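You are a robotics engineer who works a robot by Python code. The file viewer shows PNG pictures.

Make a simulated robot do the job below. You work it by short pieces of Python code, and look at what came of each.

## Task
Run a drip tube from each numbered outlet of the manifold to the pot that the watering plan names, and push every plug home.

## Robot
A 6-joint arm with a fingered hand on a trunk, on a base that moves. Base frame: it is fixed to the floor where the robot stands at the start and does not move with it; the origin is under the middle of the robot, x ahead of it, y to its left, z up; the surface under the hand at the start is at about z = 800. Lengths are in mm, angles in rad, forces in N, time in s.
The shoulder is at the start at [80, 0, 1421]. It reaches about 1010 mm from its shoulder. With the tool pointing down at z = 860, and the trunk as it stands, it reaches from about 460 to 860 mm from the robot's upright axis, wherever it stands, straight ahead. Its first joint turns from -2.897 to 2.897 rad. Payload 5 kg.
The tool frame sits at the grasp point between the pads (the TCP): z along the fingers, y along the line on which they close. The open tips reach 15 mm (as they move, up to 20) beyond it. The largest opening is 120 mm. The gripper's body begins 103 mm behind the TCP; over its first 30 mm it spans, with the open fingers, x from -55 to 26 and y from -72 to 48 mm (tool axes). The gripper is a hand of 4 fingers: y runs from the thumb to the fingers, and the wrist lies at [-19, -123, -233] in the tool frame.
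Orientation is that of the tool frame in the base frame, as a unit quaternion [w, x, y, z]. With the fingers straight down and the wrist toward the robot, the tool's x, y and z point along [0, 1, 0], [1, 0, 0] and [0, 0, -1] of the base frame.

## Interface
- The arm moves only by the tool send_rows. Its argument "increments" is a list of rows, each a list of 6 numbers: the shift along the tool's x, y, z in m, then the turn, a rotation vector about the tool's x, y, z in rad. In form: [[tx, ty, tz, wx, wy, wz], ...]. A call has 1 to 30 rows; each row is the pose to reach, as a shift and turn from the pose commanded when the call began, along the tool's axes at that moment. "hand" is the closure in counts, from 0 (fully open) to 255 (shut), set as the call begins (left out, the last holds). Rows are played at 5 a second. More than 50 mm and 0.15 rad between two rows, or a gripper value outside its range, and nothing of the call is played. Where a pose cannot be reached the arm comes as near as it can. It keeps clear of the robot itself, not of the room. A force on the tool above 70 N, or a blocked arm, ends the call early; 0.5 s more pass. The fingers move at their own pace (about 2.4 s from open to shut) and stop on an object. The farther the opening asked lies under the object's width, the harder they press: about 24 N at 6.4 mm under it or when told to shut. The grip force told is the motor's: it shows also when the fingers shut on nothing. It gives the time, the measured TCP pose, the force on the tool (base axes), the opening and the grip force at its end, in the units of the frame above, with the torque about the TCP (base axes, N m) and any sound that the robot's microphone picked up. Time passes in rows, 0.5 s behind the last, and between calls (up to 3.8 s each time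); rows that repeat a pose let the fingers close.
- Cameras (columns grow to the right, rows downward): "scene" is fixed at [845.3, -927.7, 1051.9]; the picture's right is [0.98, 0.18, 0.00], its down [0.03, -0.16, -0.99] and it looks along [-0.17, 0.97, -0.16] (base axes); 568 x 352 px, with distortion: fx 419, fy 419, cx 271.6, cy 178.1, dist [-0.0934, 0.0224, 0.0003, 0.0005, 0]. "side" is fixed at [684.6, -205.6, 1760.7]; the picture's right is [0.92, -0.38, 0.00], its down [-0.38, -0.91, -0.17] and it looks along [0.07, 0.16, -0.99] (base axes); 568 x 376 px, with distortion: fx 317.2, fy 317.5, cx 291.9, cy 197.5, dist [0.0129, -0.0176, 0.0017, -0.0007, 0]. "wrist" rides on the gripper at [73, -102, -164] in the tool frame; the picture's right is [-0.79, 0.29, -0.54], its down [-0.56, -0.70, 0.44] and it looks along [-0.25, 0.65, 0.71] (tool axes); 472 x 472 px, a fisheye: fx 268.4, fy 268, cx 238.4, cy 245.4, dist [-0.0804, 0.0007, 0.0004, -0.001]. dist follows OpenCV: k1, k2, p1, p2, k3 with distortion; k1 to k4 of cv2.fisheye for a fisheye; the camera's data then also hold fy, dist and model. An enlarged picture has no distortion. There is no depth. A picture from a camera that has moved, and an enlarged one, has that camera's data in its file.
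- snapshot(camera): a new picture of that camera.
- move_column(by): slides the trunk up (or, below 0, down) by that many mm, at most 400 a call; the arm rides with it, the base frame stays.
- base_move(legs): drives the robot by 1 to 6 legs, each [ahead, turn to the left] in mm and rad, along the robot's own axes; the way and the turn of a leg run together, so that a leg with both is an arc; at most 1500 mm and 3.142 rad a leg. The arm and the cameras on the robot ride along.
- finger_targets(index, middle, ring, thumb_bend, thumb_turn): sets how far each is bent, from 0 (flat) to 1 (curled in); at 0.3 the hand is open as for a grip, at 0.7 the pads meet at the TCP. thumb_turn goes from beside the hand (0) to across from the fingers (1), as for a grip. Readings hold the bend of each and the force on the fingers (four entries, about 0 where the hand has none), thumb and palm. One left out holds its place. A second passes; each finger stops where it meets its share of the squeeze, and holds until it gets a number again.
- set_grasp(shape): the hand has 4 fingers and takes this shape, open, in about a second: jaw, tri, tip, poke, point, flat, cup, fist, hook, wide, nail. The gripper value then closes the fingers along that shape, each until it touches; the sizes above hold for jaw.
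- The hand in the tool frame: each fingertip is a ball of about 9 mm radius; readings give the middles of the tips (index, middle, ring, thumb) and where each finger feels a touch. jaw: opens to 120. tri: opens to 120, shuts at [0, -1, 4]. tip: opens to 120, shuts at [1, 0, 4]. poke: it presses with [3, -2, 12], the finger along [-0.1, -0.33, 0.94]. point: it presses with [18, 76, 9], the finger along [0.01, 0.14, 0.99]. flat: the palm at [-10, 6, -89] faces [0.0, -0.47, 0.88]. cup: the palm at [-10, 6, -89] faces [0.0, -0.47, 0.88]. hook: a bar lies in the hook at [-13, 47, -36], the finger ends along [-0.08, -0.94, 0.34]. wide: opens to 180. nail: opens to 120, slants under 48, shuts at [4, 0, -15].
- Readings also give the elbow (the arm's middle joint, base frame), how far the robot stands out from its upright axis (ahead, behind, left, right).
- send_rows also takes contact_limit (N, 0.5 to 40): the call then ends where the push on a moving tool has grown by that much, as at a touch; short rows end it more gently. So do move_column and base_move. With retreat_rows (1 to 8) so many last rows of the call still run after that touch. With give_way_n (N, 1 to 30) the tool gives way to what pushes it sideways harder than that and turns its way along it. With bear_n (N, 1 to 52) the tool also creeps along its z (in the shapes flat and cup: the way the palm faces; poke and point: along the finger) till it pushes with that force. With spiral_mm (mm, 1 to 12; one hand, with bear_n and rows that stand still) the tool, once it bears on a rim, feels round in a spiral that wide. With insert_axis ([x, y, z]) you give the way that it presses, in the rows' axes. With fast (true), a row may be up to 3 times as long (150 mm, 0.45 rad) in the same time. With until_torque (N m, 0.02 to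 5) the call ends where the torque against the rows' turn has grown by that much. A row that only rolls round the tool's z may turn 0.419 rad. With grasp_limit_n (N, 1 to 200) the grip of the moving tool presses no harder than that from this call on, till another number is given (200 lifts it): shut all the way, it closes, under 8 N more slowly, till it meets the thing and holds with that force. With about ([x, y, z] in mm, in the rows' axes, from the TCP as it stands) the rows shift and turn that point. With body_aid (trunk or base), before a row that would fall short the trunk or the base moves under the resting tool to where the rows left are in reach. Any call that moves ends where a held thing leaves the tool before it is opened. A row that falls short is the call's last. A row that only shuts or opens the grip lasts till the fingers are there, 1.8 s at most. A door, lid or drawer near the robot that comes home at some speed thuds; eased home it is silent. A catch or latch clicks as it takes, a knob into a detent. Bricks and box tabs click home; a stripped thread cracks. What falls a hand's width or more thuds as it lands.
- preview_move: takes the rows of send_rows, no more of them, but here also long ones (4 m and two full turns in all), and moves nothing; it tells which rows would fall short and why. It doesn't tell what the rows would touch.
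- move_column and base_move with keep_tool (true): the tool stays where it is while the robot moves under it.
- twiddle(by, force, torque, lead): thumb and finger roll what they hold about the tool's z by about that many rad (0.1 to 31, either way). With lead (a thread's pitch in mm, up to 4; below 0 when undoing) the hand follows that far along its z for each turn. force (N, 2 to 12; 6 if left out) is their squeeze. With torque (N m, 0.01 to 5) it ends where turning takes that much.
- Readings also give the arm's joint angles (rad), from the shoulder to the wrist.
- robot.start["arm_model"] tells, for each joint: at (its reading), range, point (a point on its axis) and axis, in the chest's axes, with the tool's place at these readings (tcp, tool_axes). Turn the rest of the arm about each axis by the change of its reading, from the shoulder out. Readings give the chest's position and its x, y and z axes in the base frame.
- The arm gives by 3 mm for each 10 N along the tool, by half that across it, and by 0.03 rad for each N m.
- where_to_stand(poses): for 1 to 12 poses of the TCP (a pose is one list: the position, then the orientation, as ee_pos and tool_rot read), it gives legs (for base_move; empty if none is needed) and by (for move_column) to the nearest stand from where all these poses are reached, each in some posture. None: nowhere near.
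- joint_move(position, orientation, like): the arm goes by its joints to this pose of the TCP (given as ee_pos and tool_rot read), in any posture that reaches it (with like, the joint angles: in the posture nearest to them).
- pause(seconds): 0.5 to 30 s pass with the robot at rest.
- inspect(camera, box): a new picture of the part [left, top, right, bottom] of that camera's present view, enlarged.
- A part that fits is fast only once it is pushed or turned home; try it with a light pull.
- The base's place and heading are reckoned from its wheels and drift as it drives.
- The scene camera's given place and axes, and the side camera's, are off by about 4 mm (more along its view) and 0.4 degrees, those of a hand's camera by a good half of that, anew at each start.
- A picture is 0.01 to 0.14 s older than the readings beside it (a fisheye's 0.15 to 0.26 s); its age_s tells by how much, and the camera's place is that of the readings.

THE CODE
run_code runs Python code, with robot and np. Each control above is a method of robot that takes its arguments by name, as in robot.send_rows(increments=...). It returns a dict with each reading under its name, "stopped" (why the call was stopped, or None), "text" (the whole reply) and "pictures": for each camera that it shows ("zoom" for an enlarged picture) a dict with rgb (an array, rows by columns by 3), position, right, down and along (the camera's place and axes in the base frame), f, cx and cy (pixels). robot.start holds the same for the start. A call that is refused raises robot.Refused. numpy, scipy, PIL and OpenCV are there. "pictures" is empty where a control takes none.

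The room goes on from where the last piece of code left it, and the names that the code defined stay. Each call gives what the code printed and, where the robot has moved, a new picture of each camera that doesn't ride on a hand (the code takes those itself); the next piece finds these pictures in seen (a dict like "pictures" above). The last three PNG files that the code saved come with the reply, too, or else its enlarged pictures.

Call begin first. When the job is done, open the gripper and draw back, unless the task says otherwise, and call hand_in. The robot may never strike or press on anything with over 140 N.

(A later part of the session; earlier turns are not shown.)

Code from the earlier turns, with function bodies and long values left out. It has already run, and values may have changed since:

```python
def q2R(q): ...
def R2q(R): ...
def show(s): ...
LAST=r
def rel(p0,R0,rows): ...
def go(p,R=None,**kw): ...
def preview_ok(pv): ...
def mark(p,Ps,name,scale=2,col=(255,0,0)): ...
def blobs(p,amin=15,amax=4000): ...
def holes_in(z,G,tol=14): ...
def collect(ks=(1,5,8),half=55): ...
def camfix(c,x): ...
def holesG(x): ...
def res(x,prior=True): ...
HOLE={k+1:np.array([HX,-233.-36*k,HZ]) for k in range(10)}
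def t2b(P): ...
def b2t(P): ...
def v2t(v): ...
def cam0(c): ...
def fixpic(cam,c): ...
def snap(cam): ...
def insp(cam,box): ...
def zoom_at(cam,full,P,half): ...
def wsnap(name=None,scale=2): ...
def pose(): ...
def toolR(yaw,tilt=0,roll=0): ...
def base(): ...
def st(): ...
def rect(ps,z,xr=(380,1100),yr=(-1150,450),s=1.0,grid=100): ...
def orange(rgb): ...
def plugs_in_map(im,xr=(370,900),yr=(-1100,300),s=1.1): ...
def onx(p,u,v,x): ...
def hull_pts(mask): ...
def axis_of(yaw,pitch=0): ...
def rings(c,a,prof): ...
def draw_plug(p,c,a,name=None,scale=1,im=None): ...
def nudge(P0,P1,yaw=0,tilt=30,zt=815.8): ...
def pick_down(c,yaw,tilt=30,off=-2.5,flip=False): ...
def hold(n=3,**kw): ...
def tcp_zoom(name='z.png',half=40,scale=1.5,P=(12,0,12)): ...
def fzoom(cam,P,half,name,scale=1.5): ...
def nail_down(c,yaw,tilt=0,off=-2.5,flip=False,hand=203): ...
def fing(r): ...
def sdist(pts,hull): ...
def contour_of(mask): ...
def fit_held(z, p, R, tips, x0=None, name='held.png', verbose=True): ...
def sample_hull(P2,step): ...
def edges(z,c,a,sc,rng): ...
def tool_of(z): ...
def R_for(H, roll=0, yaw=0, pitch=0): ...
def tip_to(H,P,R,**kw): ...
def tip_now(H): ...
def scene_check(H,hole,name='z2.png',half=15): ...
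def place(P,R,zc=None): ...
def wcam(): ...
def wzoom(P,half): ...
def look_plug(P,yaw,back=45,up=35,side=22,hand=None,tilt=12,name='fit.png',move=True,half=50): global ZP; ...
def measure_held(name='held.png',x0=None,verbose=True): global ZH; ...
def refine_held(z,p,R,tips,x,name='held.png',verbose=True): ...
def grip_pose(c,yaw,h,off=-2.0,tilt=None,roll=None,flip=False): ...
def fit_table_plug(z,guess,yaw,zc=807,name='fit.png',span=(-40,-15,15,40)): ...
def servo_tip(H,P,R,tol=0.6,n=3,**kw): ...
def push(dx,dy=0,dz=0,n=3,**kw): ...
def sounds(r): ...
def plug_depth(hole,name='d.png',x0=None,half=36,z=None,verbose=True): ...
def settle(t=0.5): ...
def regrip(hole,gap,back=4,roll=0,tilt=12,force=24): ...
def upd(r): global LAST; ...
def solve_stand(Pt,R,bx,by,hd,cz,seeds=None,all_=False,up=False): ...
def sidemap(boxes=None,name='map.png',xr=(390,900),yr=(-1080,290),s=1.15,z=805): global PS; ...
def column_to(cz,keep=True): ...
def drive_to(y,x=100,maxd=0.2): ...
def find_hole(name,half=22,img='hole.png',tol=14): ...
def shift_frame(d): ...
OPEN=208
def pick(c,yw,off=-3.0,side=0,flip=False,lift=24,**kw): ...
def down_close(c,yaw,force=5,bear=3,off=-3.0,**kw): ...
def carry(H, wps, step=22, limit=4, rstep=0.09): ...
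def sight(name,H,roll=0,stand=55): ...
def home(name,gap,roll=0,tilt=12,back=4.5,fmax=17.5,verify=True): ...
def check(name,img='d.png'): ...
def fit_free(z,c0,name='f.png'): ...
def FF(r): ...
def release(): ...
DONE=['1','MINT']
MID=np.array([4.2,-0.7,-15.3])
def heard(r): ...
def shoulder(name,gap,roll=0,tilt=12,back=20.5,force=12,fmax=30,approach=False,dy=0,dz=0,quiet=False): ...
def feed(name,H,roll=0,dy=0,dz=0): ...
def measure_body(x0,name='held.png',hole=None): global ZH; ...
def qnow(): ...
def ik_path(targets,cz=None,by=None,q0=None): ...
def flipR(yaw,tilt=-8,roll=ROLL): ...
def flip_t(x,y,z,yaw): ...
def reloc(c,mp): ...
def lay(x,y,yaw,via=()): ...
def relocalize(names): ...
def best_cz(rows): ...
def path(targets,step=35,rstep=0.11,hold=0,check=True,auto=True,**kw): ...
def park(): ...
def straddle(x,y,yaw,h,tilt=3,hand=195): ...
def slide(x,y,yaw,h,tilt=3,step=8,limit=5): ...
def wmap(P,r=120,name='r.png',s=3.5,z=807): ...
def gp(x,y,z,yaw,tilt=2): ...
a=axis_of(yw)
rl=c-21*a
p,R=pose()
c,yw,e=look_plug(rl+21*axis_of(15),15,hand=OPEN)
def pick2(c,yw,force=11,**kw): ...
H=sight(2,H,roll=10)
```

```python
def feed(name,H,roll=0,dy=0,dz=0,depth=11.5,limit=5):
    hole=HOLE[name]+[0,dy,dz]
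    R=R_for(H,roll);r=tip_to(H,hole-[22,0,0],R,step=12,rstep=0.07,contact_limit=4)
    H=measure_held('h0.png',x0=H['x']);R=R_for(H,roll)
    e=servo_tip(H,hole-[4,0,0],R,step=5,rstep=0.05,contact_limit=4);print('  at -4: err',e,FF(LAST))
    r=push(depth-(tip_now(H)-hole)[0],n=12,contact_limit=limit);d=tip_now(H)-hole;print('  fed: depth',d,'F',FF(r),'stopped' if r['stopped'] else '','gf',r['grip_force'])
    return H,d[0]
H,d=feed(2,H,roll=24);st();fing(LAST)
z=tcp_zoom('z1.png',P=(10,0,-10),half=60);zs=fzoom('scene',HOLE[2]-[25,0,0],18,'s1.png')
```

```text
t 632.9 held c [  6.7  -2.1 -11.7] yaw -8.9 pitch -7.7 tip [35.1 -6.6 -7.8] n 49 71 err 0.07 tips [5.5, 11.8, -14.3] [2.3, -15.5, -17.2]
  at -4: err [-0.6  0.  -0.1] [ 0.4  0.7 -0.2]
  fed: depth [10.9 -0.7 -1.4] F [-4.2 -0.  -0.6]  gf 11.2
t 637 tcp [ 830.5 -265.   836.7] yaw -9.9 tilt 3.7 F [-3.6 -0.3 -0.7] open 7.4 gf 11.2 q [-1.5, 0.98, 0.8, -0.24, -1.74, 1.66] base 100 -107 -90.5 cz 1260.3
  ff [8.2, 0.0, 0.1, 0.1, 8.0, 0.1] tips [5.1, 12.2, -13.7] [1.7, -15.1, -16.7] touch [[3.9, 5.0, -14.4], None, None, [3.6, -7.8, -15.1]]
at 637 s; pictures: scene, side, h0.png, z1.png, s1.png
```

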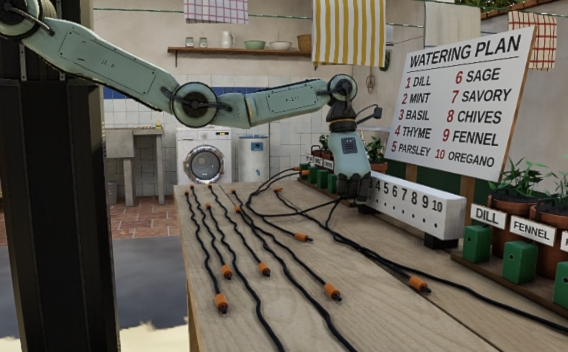

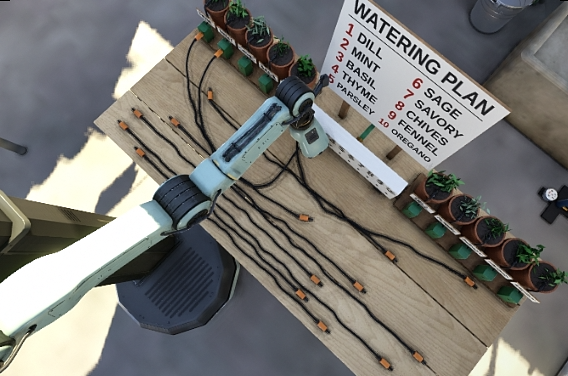

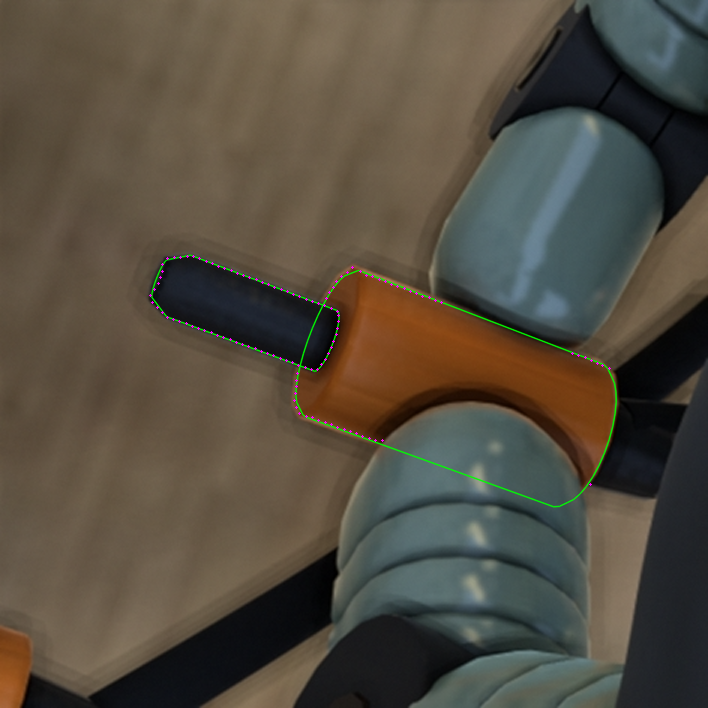

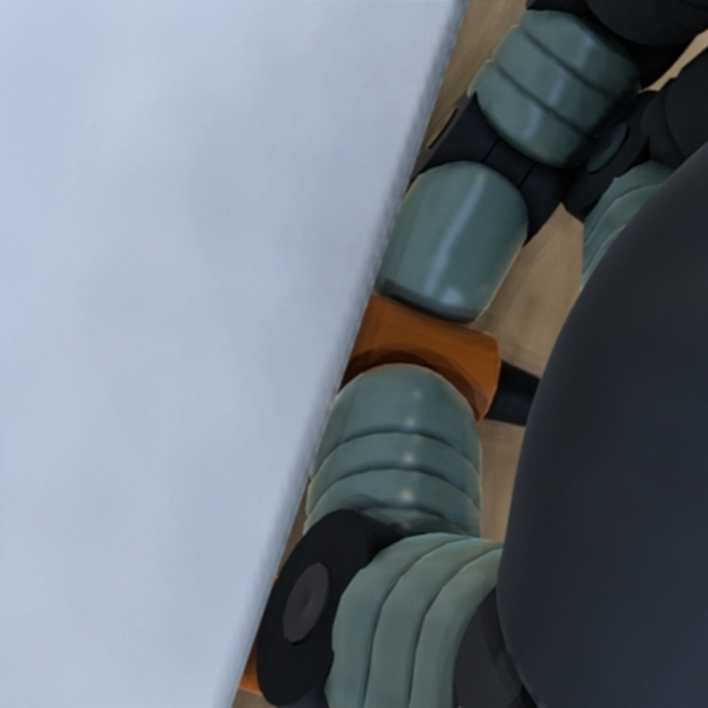

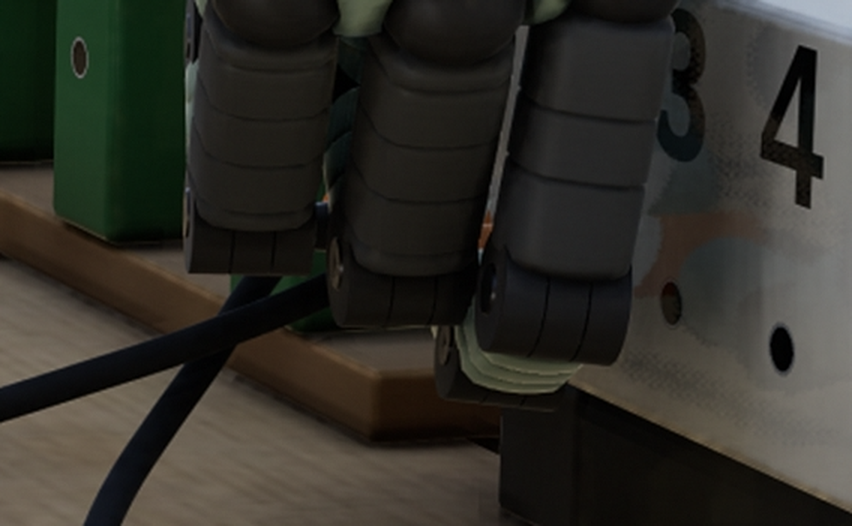

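```python
ok=shoulder(2,16-d+0.5,roll=28,tilt=6,force=14,fmax=36)
release();check(2);st()
```

```text
regrip open 0.5 at [-0.2 -1.3  1. ] F [-1.1 -0.6 -0. ]
  >> heard: snap
  push 0.5:4 0.5:7 2.2:9 4.0:13 4.0:16 4.5:20 5.4:26 5.8:29 4.6:32 12.1:26* lat [-1.4  0.7] snap True
gap -0.6 [ 0.7 -1.   1.2  0. ]
t 661 tcp [ 774.5 -267.5  882.8] yaw 0.0 tilt 24.9 F [ 0.6 -0.4 -0.4] open 23.2 gf 0.0 q [-1.66, 0.57, 1.56, -0.68, -1.71, 1.55] base 100 -107 -90.5 cz 1260.6
at 661 s; pictures: scene, side, d.png
```

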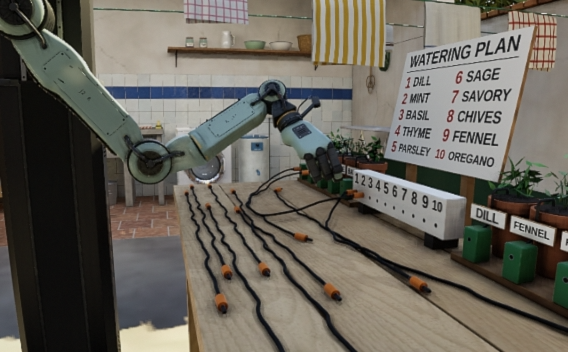

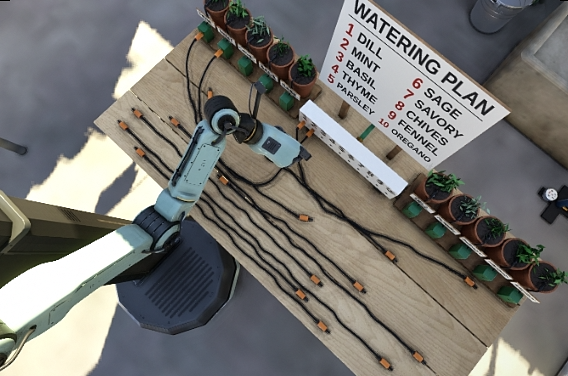

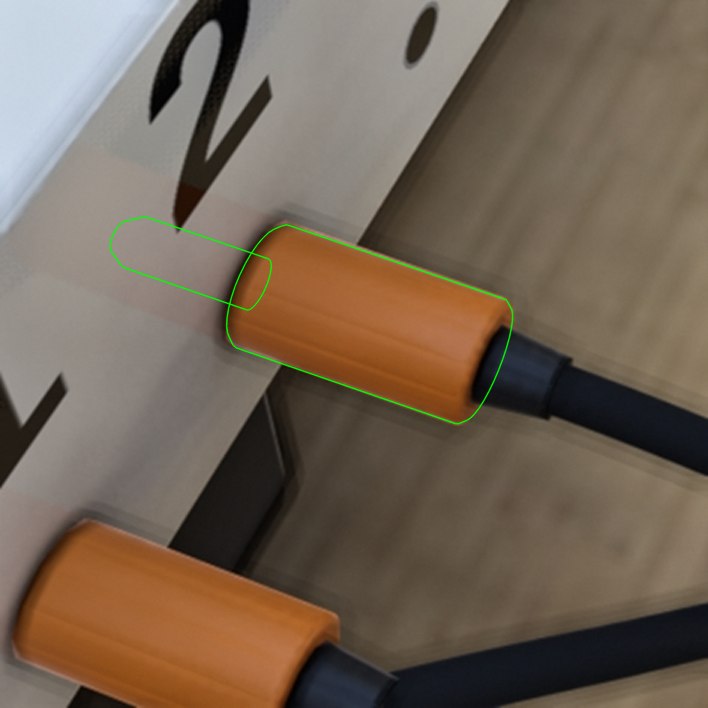

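```python
DONE.append(2)
park();sidemap();zs=fzoom('scene',[780,-250,835],28,'s1.png')
```

```text
[(832, -906, 91, 319), (731, 63, 51, 349), (733, -688, 91, 288), (643, -426, 116, 291), (603, -677, 90, 272), (590, 80, 89, 276), (571, -924, 92, 290), (560, -168, 90, 303), (532, -572, 88, 286), (530, 187, 91, 313), (496, -865, 88, 282), (494, -110, 91, 305), (472, 190, 92, 305), (473, -569, 89, 267), (450, -672, 89, 284), (448, 85, 90, 309)]
at 666 s; pictures: scene, side, map.png, s1.png
```

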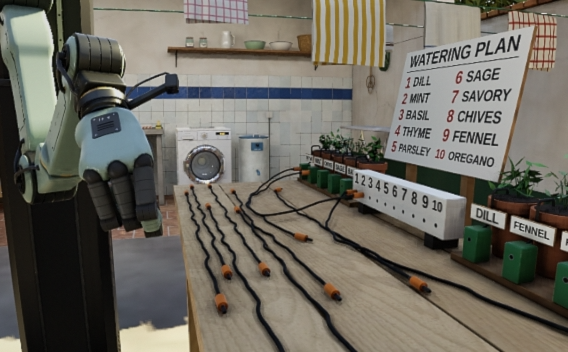

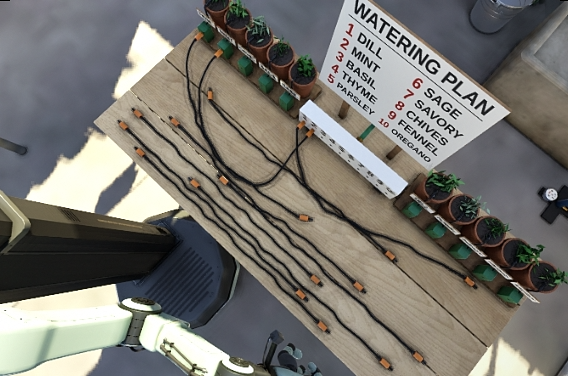

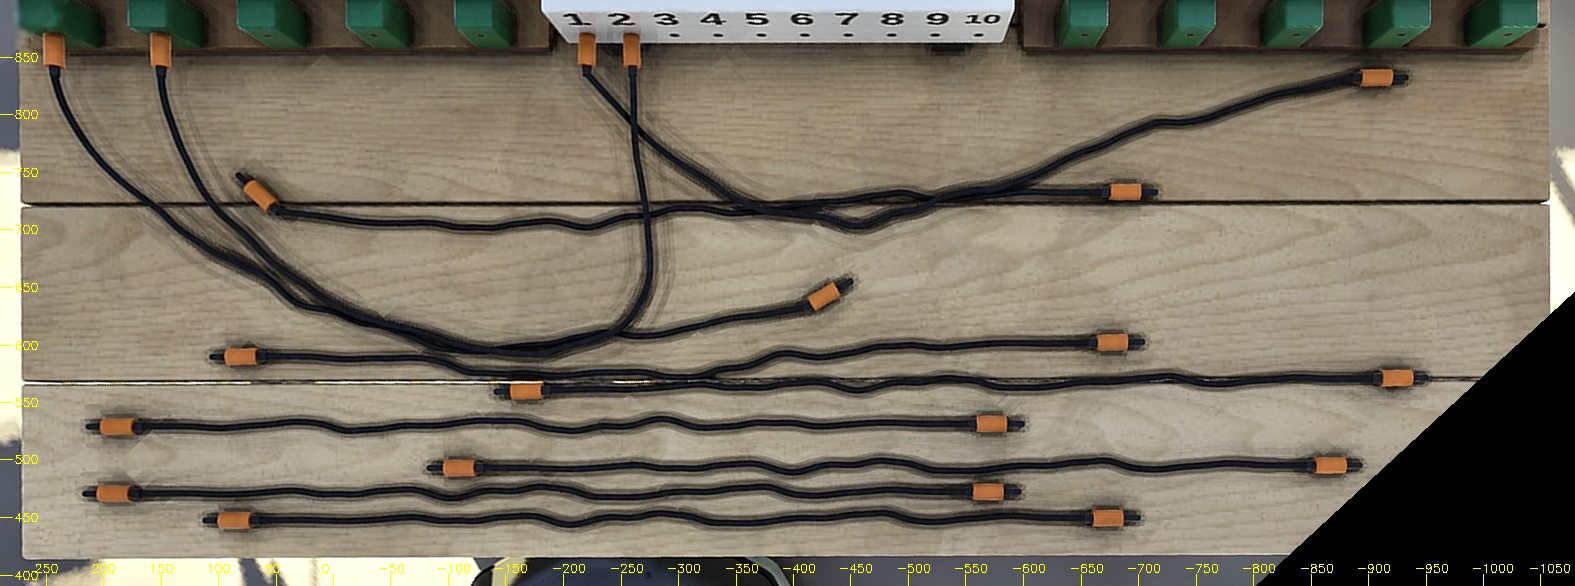

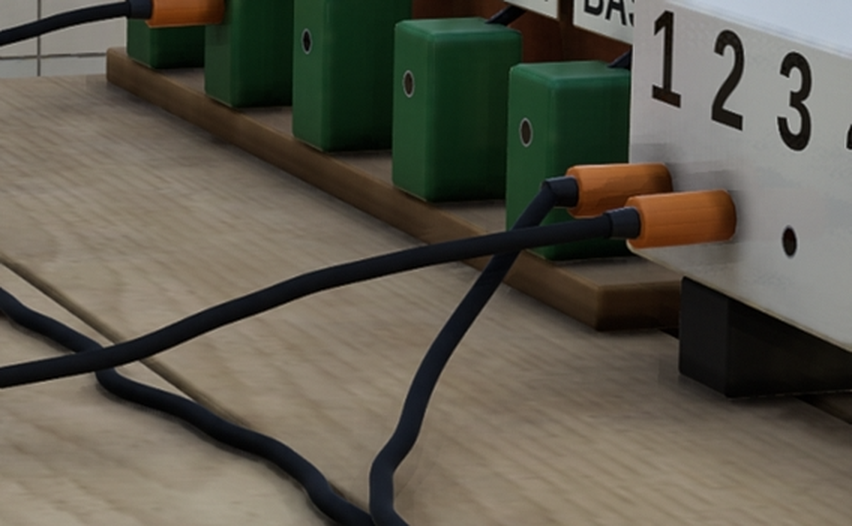

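```python
drive_to(160);column_to(1255)
path([(np.array([580,-150,885.]),toolR(30,12)),(np.array([680,10,875.]),toolR(50,12))],step=45,rstep=0.13)
c,yw,e=look_plug([731,63],51,hand=OPEN,up=45,side=10);print(c,yw,e)
P=find_hole('CHIVES',half=20,tol=20);d=P-HOLE['CHIVES'];shift_frame(d);c=c-d;print(c)
wmap(c,r=90,s=4)
```

```text
base [106.8 153.9 -90.3]
[731.5  56.2 807. ] 47.1879925888702 0.08910142903154508
  hole CHIVES [ 3.  -8.4  0. ] size 7.0 ray [0.73, -0.33, -0.6]
[728.5  64.6 807. ]
at 675 s; pictures: scene, side, fit.png, hole.png, r.png
```

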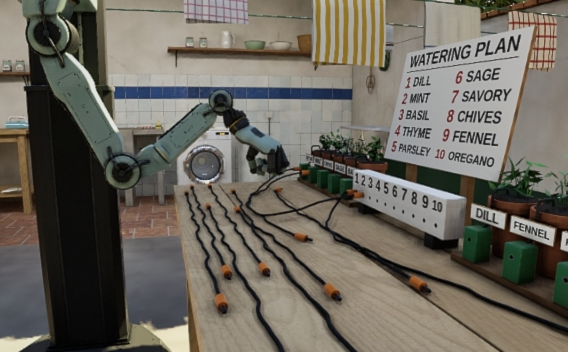

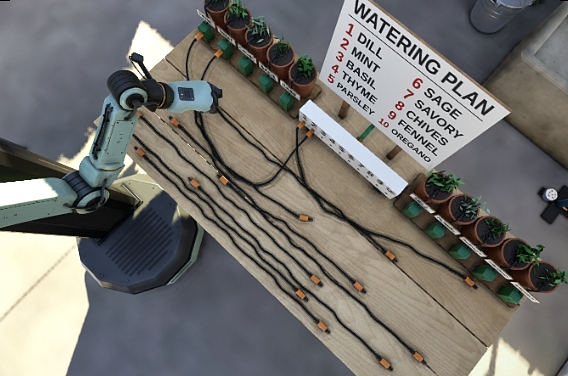

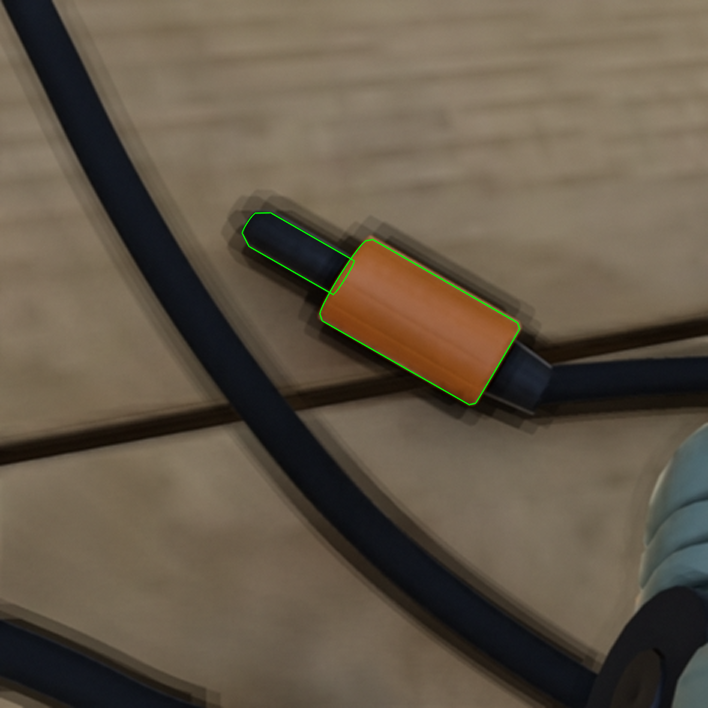

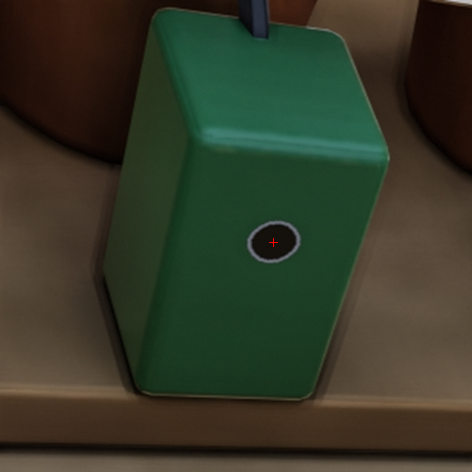

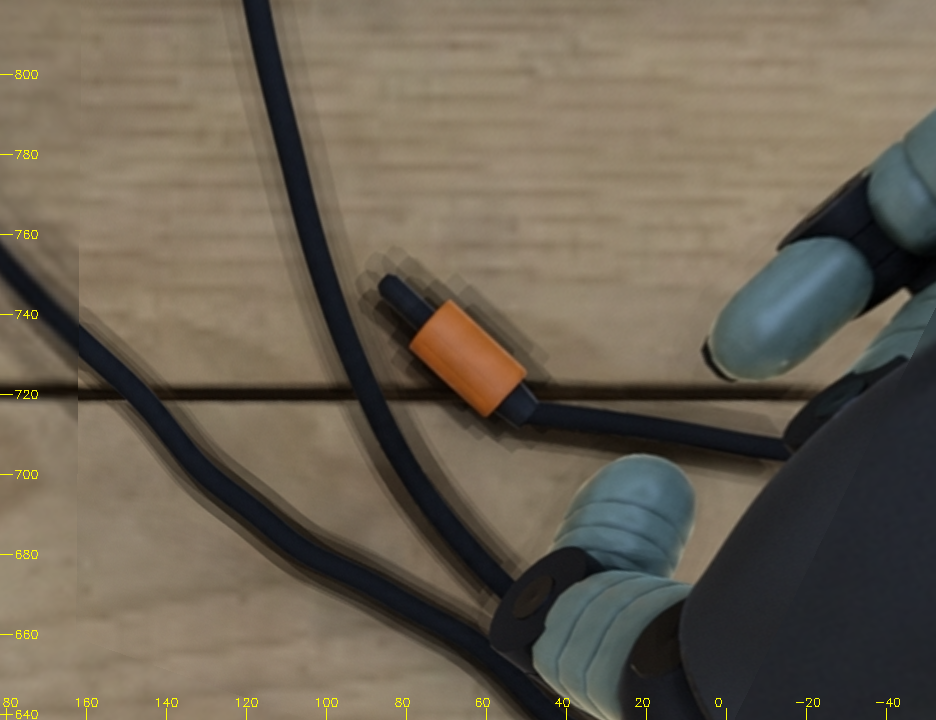

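```python
straddle(711,18,85,2.0,hand=200)
slide(765,14,85,2.0,step=5)
slide(758,14,85,2.0,step=4)
p,R=pose();go(p+[0,0,10],R,step=4)
c,yw,e=look_plug([755,62],95,hand=OPEN,up=40,side=15,half=60);print(c,yw,e)
wmap(c,r=90,s=4)
```

```text
straddle at [712.5  17.4 811.6] False
  slid to [763.7  14.4 812.6] [-0.  -0.3 -0.2] False
  slid to [757.9  13.5 815. ] [ 0.4  0.  -0.2] False
[764.3  68.9 807. ] 77.86505741152749 0.15261720163268258
at 686 s; pictures: scene, side, fit.png, r.png
```

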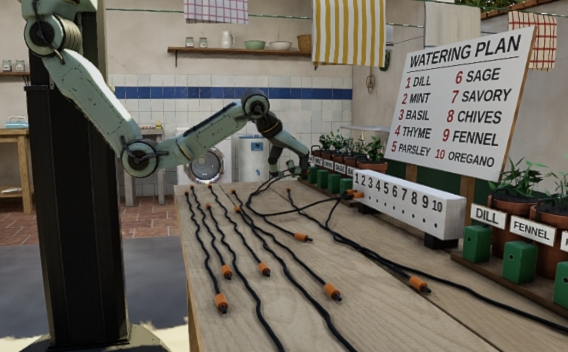

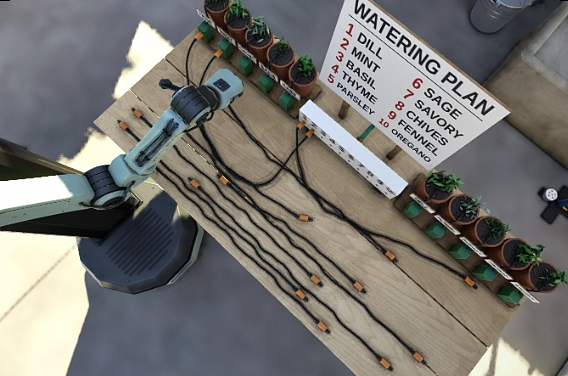

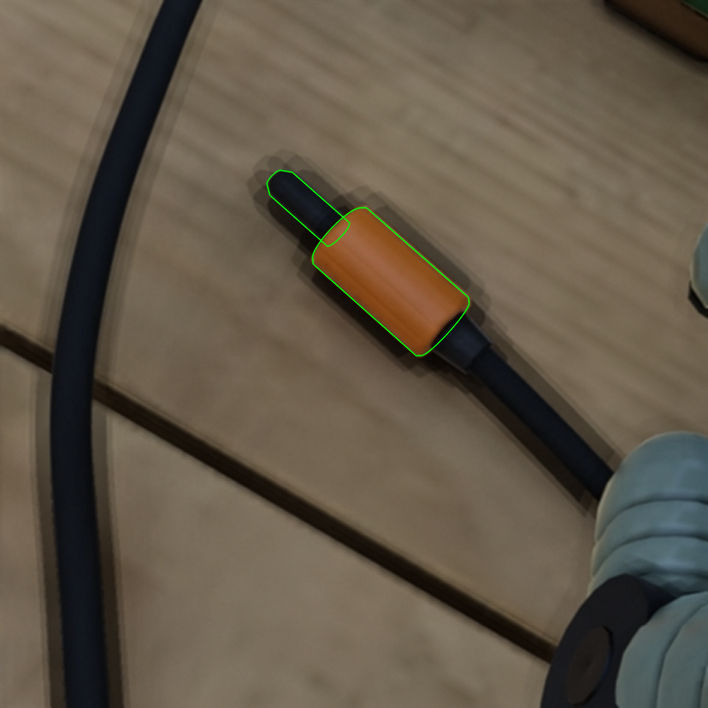

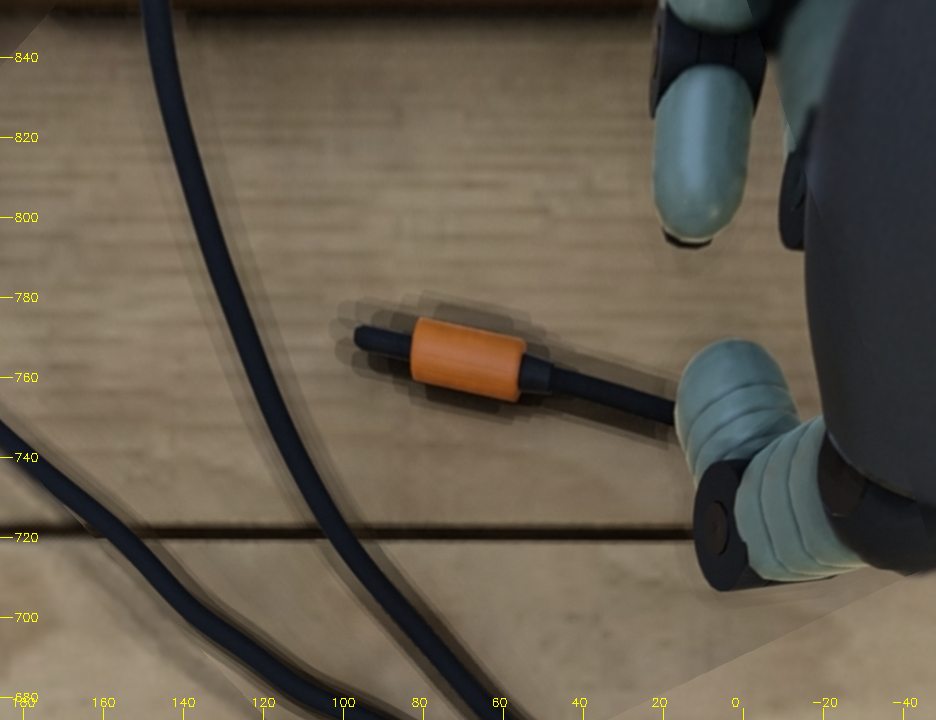

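```python
def install(name,H,roll=0):
    H=sight(name,H,roll=min(roll,10) if roll>=0 else 0)
    H,d=feed(name,H,roll=roll)
    if d<6.5 or LAST['grip_force']<6:
        tcp_zoom('z1.png',P=(15,0,-10),half=50);fzoom('scene',HOLE[name]-[20,0,0],16,'s1.png')
        globals()['H']=H;raise RuntimeError('feed doubtful')
    ok=shoulder(name,16-d+0.7,roll=roll*1.15,tilt=6,force=14,fmax=38)
    release();g=check(name)
    if ok and abs(g)<2: DONE.append(name)
    print('DONE',DONE);return ok
H=pick2(c,yw,off=-3)
carry(H,[(750,50,850,50),(750,35,852,0)],limit=None)
install('CHIVES',H)
```

```text
down: pinch height 808.5 [None, None, None, [-3.2, -19.6, -6.5]]
  ff [3.8, 0.0, 0.0, 0.0, 3.9, 0.0] tips [4.9, 10.8, -14.6] [2.2, -17.6, -16.7] touch [[5.7, 3.3, -13.7], None, None, [2.8, -8.6, -15.1]]
  opening 7.7
  t 696.0 held c [  4.8  -2.3 -12.1] yaw -1.0 pitch -6.8 tip [33.5 -2.8 -8.7] n 53 70 err 0.07 tips [5.6, 10.5, -15.0] [3.1, -15.6, -17.2]
  gf 11.3
  hole CHIVES [-0.   2.1  0. ] size 7.2 ray [0.33, -0.47, -0.82]
  t 701.5 held c [  5.   -2.9 -12.3] yaw -7.4 pitch -3.7 tip [ 33.7  -6.7 -10.4] n 55 71 err 0.07 tips [5.6, 10.5, -15.0] [1.5, -16.0, -17.1]
  t 703.2 held c [  5.1  -2.8 -12.1] yaw -7.7 pitch -2.3 tip [ 33.9  -6.7 -10.9] n 56 71 err 0.07 tips [5.6, 10.5, -15.0] [3.2, -16.2, -17.3]
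  at -4: err [ 0.4 -0.2  1.7] [-1.1  0.1 -0.6]
  fed: depth [-0.5 -1.1 -0.3] F [-3.4 -0.2  0.7] stopped gf 10.9
Traceback (most recent call last):
  File "code82", line 14, in <module>
    install('CHIVES',H)
    ~~~~~~~^^^^^^^^^^^^
  File "code82", line 7, in install
    globals()['H']=H;raise RuntimeError('feed doubtful')
                     ^^^^^^^^^^^^^^^^^^^^^^^^^^^^^^^^^^^
RuntimeError: feed doubtful
at 708 s; pictures: scene, side, h0.png, z1.png, s1.png
```

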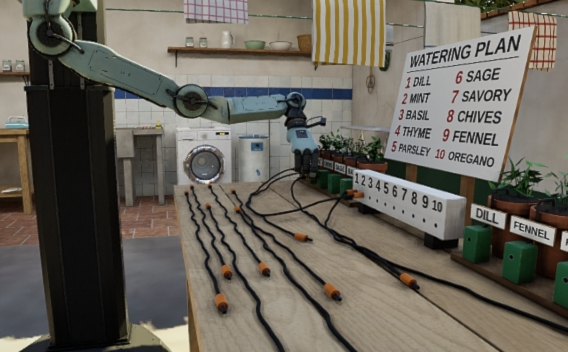

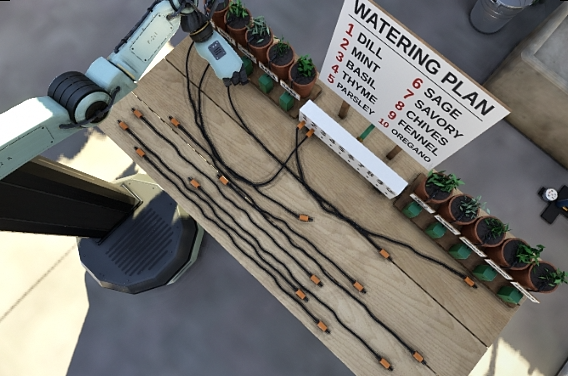

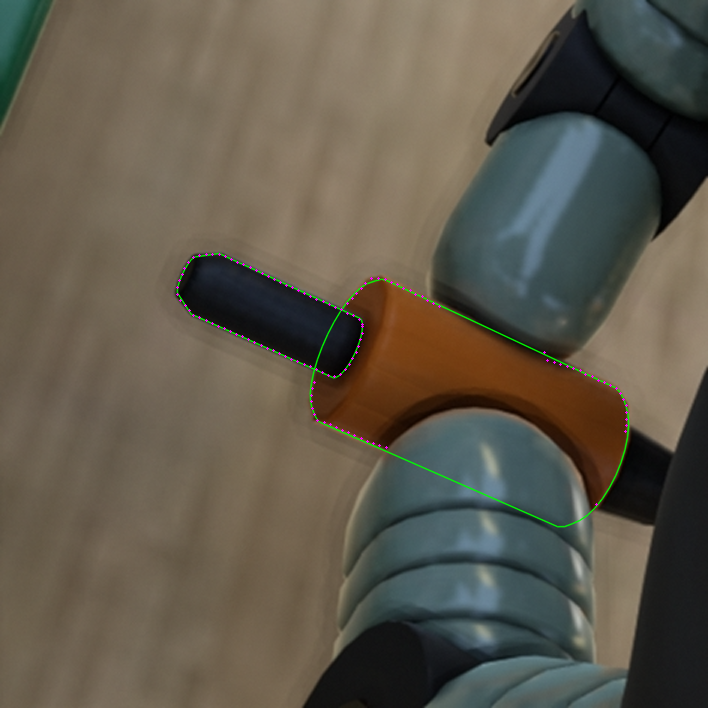

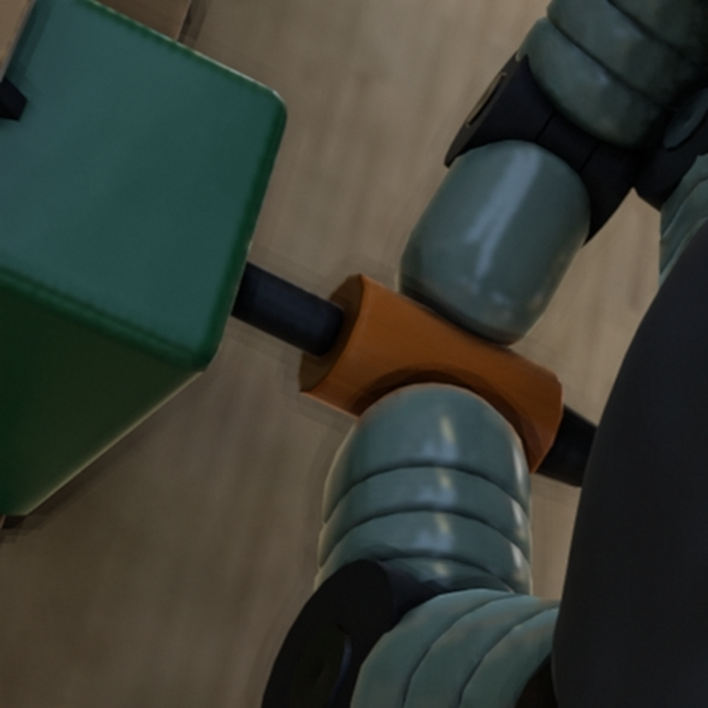

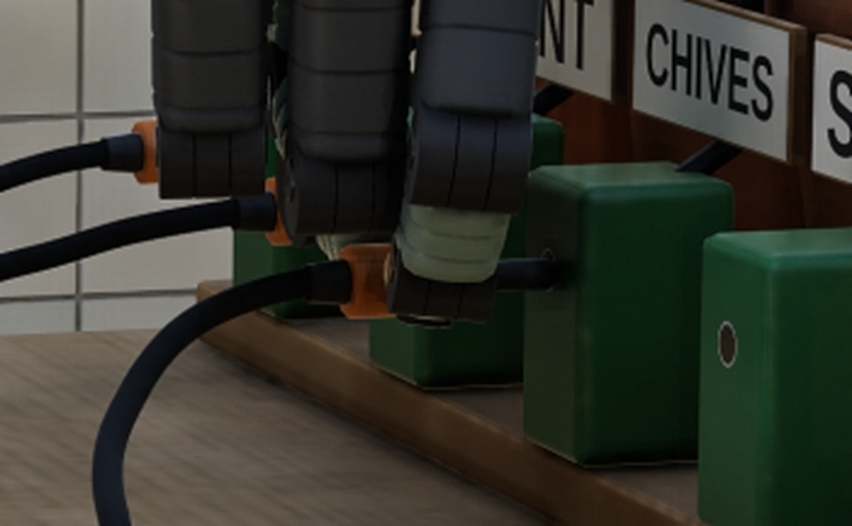

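```python
def retry_feed(name,H,first=None,depth=11.5,limit=4.5):
    hole=HOLE[name];d=tip_now(H)-hole
    if first is None:
        first=-d[1:]+0.8*FF(LAST)[1:];first=first/max(np.linalg.norm(first),1e-6)*1.9
    a0=np.arctan2(first[1],first[0]);offs=[np.array(first)]+[2.1*np.array([np.cos(a0+a),np.sin(a0+a)]) for a in np.radians([65,-65,180,120,-120])]
    cur=np.zeros(2)
    for o in offs:
        r=push(-4.5,n=2);r=push(0,*(o-cur),n=2);cur=o
        r=push(depth-(tip_now(H)-hole)[0],n=12,contact_limit=limit);d=tip_now(H)-hole
        print('  retry',o,'depth',d,'F',FF(r),'gf',r['grip_force'])
        if d[0]>3: break
    return d[0]
def finish(name,d,roll=0):
    ok=shoulder(name,16-d+0.7,roll=roll*1.15,tilt=6,force=14,fmax=38)
    release();g=check(name)
    if ok and abs(g)<2: DONE.append(name)
    print('DONE',DONE);return ok
def install(name,H,roll=0):
    H=sight(name,H,roll=min(roll,10) if roll>=0 else 0)
    H,d=feed(name,H,roll=roll,limit=4.5);globals()['H']=H
    if d<3: d=retry_feed(name,H)
    if 3<=d<8: r=push(2.5,contact_limit=3);d=(tip_now(H)-HOLE[name])[0];print('  more',d,FF(r))
    if d<6.5 or LAST['grip_force']<6:
        tcp_zoom('z1.png',P=(15,0,-10),half=50);fzoom('scene',HOLE[name]-[20,0,0],16,'s1.png')
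        raise RuntimeError('feed doubtful')
    return finish(name,d,roll)
d=retry_feed('CHIVES',H,first=[2.0,0.2])
zs=fzoom('scene',HOLE['CHIVES']-[20,0,0],16,'s1.png')
if d>6.5: finish('CHIVES',d)
```

```text
retry [2.  0.2] depth [ 8.3 -0.3 -0.2] F [-3.6 -0.1 -0.2] gf 11.2
  regrip open 1.3 at [ 1.4 -1.5 -1.4] F [-0.3 -0.3 -0. ]
  >> heard: snap
  push 0.6:4 1.0:8 2.2:10 2.7:14 2.5:17 2.9:22 3.3:27 3.6:32 4.2:35 12.0:23 15.4:17* lat [-0.6  0.7] snap True
gap 0.5 [ 1.1 -0.5  1.8  0.9]
DONE ['1', 'MINT', 'THYME', 2, 'CHIVES']
at 735 s; pictures: scene, side, s1.png, d.png
```

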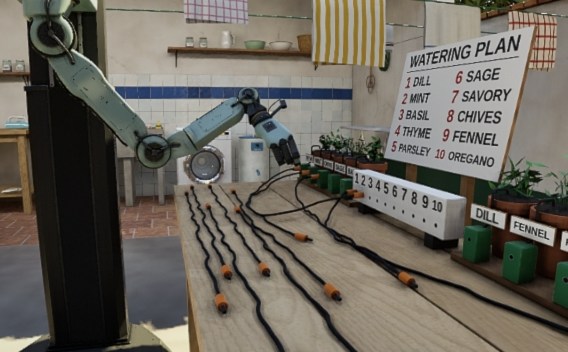

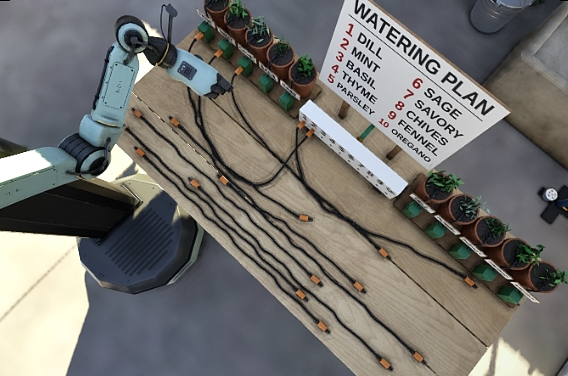

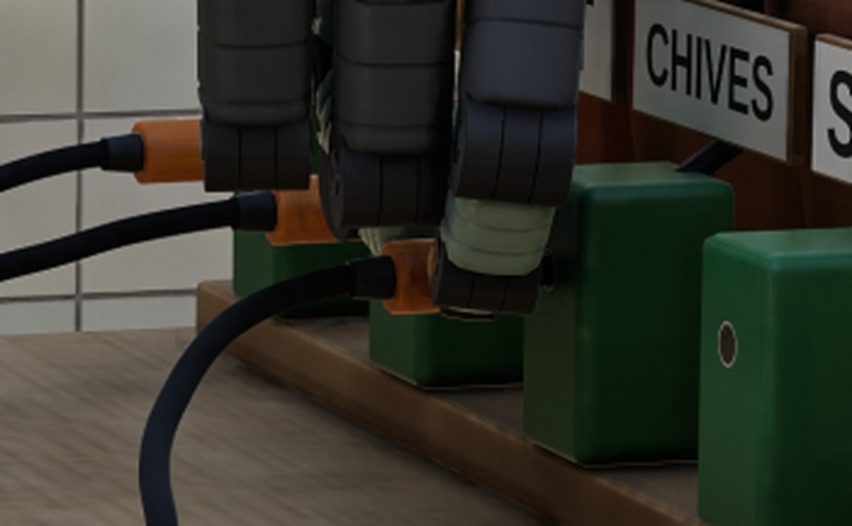

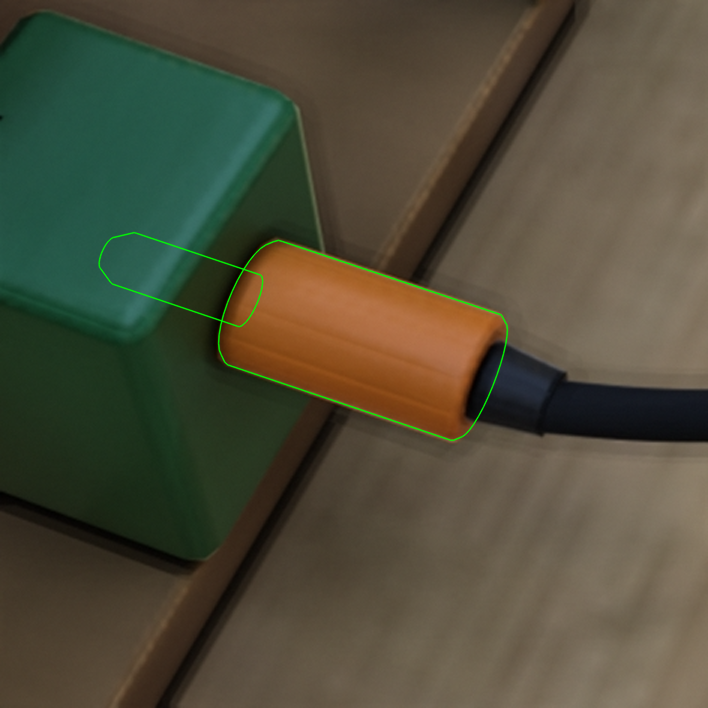

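```python
SYAW=-7
def shoulder(name,gap,roll=0,tilt=6,back=20.5,force=14,fmax=42,approach=False,dy=0,dz=0):
    hole=HOLE[name]+[0,dy,dz]
    a=np.array([np.cos(np.radians(SYAW))*np.cos(np.radians(tilt)),np.sin(np.radians(SYAW))*np.cos(np.radians(tilt)),np.sin(np.radians(tilt))])
    R=R_for(dict(a=a),roll)
    t=hole+[-gap-13.1-back,0,0]-R@MID
    if approach: go(t-R[:,2]*24,R,step=15,rstep=0.09,hand=OPEN)
    else: hold(3,hand=OPEN)
    go(t,R,step=4,rstep=0.05,contact_limit=4)
    e=pose()[0]-t
    if np.linalg.norm(e)>1.0: push(*(-0.6*e),n=1,contact_limit=4)
    r=hold(7,hand=255,grasp_limit_n=force);x0=pose()[0][0];print('  regrip open',r['opening'],'at',pose()[0]-t,'F',FF(r))
    snap_=heard(r);log=[]
    for i in range(28):
        F=FF(r);dx=pose()[0][0]-x0
        if -F[0]>(13 if snap_ else fmax) or dx>gap+13: break
        lat=np.clip(np.where(np.abs(F[1:])>0.6,F[1:]*0.5,0),-1,1)
        r=push(2.0,lat[0],lat[1],n=2);snap_|=heard(r);log.append('%.1f:%.0f%s'%(pose()[0][0]-x0,-FF(r)[0],'*' if heard(r) else ''))
        if i==4: print('   ff',r['finger forces'],r['fingertips'][0],r['fingertips'][3],r.get('touch'),'F',FF(r))
    print('  push',' '.join(log),'lat',FF(r)[1:],'snap',snap_)
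    return snap_
def finish(name,d,roll=0):
    ok=shoulder(name,16-d+0.7,roll=roll*1.15)
    release();g=check(name)
    if ok and abs(g)<2: DONE.append(name)
    print('DONE',DONE);return ok
path([(np.array([640,30,880.]),toolR(50,12))],step=40,rstep=0.12)
c,yw,e=look_plug([590,80],90,hand=OPEN);print(c,yw,e)
H=pick2(c,yw)
carry(H,[(610,50,875,70),(660,-80,880,20),(745,-145,860,0)],limit=None);st()
install('BASIL',H)
```

```text
[591.6  81.6 807. ] 90.1387343708914 0.09992506809048433
  down: pinch height 809.2 [None, None, None, [-2.1, -15.9, -6.8]]
  ff [3.8, 0.0, 0.1, 0.2, 3.9, 0.1] tips [5.1, 11.3, -15.2] [2.8, -16.8, -17.2] touch [[5.1, 3.5, -13.5], None, None, [3.0, -9.4, -15.1]]
  opening 8.6
  t 748.6 held c [  6.9  -2.5 -12.1] yaw -0.4 pitch -7.0 tip [35.6 -2.7 -8.5] n 58 70 err 0.08 tips [5.5, 10.6, -14.7] [2.5, -16.4, -17.5]
  gf 10.9
t 753 tcp [ 740.9 -148.1  848.8] yaw -0.5 tilt 6.9 F [-0.1 -0.5  0.7] open 7.1 gf 10.9 q [-1.4, 0.67, 1.37, -0.63, -1.75, 1.23] base 104 160 -90.3 cz 1255.1
  hole BASIL [-1.1  5.5  0. ] size 7.3 ray [0.35, -0.47, -0.81]
  t 755.0 held c [  7.   -2.6 -12.1] yaw -2.2 pitch -6.1 tip [35.8 -3.7 -9. ] n 56 71 err 0.07 tips [5.5, 10.6, -14.7] [2.5, -16.4, -17.5]
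  t 756.6 held c [  7.1  -2.8 -12.2] yaw -2.6 pitch -5.3 tip [35.9 -4.1 -9.6] n 58 71 err 0.07 tips [5.5, 10.6, -14.7] [2.5, -16.4, -17.5]
  at -4: err [ 0.9  1.3 -1.3] [-0.6  0.2  0.5]
  fed: depth [ 1.5 -0.4 -0.9] F [-3.5  0.2  0. ] stopped gf 10.9
  retry [0.9 1.7] depth [1.5 2.4 1.6] F [-3.  -0.3  0.5] gf 11.0
  retry [-1.2  1.7] depth [7.5 0.1 0.9] F [-1.8 -1.7  0.6] gf 11.1
  more 8.79459891647707 [-4.  -0.6 -0.6]
  regrip open 0.9 at [-0.6 -1.1  0.5] F [-0.7 -0.2 -0. ]
   ff [10.4, 0.0, 0.0, 0.1, 8.4, 0.0] [5.3, 7.6, -15.5] [1.1, -11.9, -17.2] [[6.9, 1.6, -14.3], None, None, [2.7, -4.9, -14.4]] F [-11.5  -0.8   0.3]
  >> heard: snap
  push 0.7:3 1.6:6 3.6:7 3.7:10 7.1:11 7.3:10* 10.9:11 11.4:14 lat [0.2 0.7] snap True
gap -0.3 [-1.6  0.3  1.7  1. ]
DONE ['1', 'MINT', 'THYME', 2, 'CHIVES', 'BASIL']
at 791 s; pictures: scene, side, hole.png, h0.png, d.png
```

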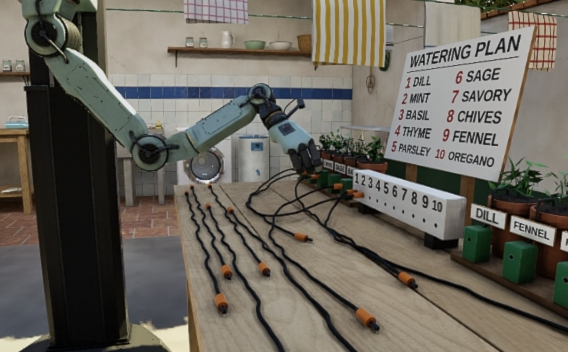

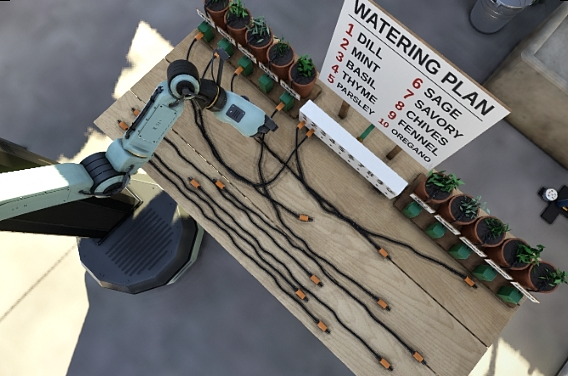

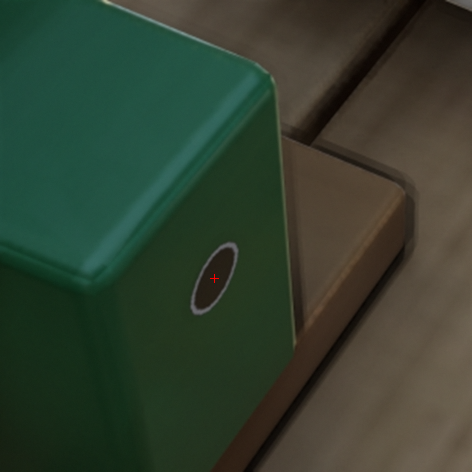

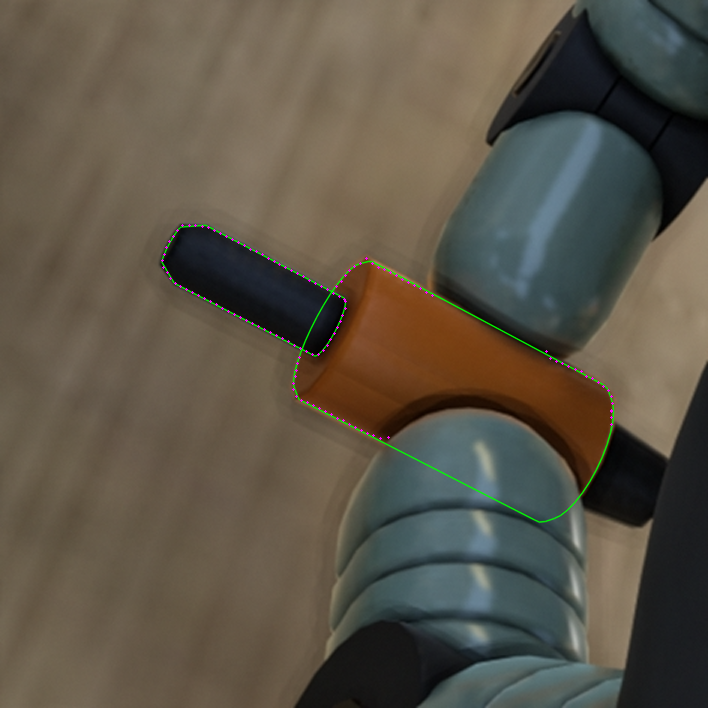

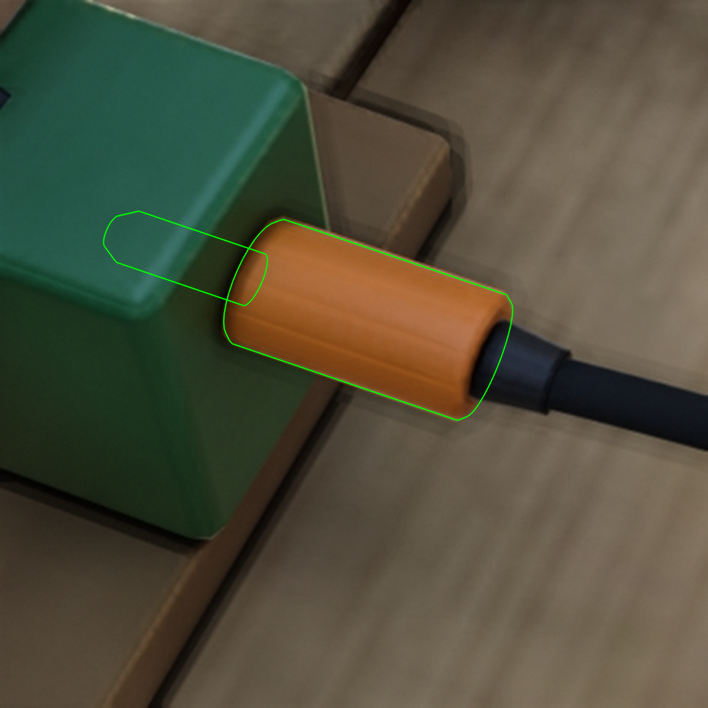

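```python
park();M=sidemap();print(base())
```

```text
[(832, -905, 93, 319), (726, -669, 86, 270), (643, -426, 118, 271), (613, -759, 93, 273), (572, -924, 92, 291), (543, -169, 93, 278), (532, -572, 87, 267), (530, 187, 89, 328), (496, -865, 88, 281), (494, -110, 90, 304), (471, 190, 91, 326), (473, -569, 90, 265), (451, -673, 86, 269), (448, 85, 89, 315)]
(np.float64(104.87050901532713), np.float64(154.70439423104844), np.float64(-90.34756683669127))
at 796 s; pictures: scene, side, map.png
```

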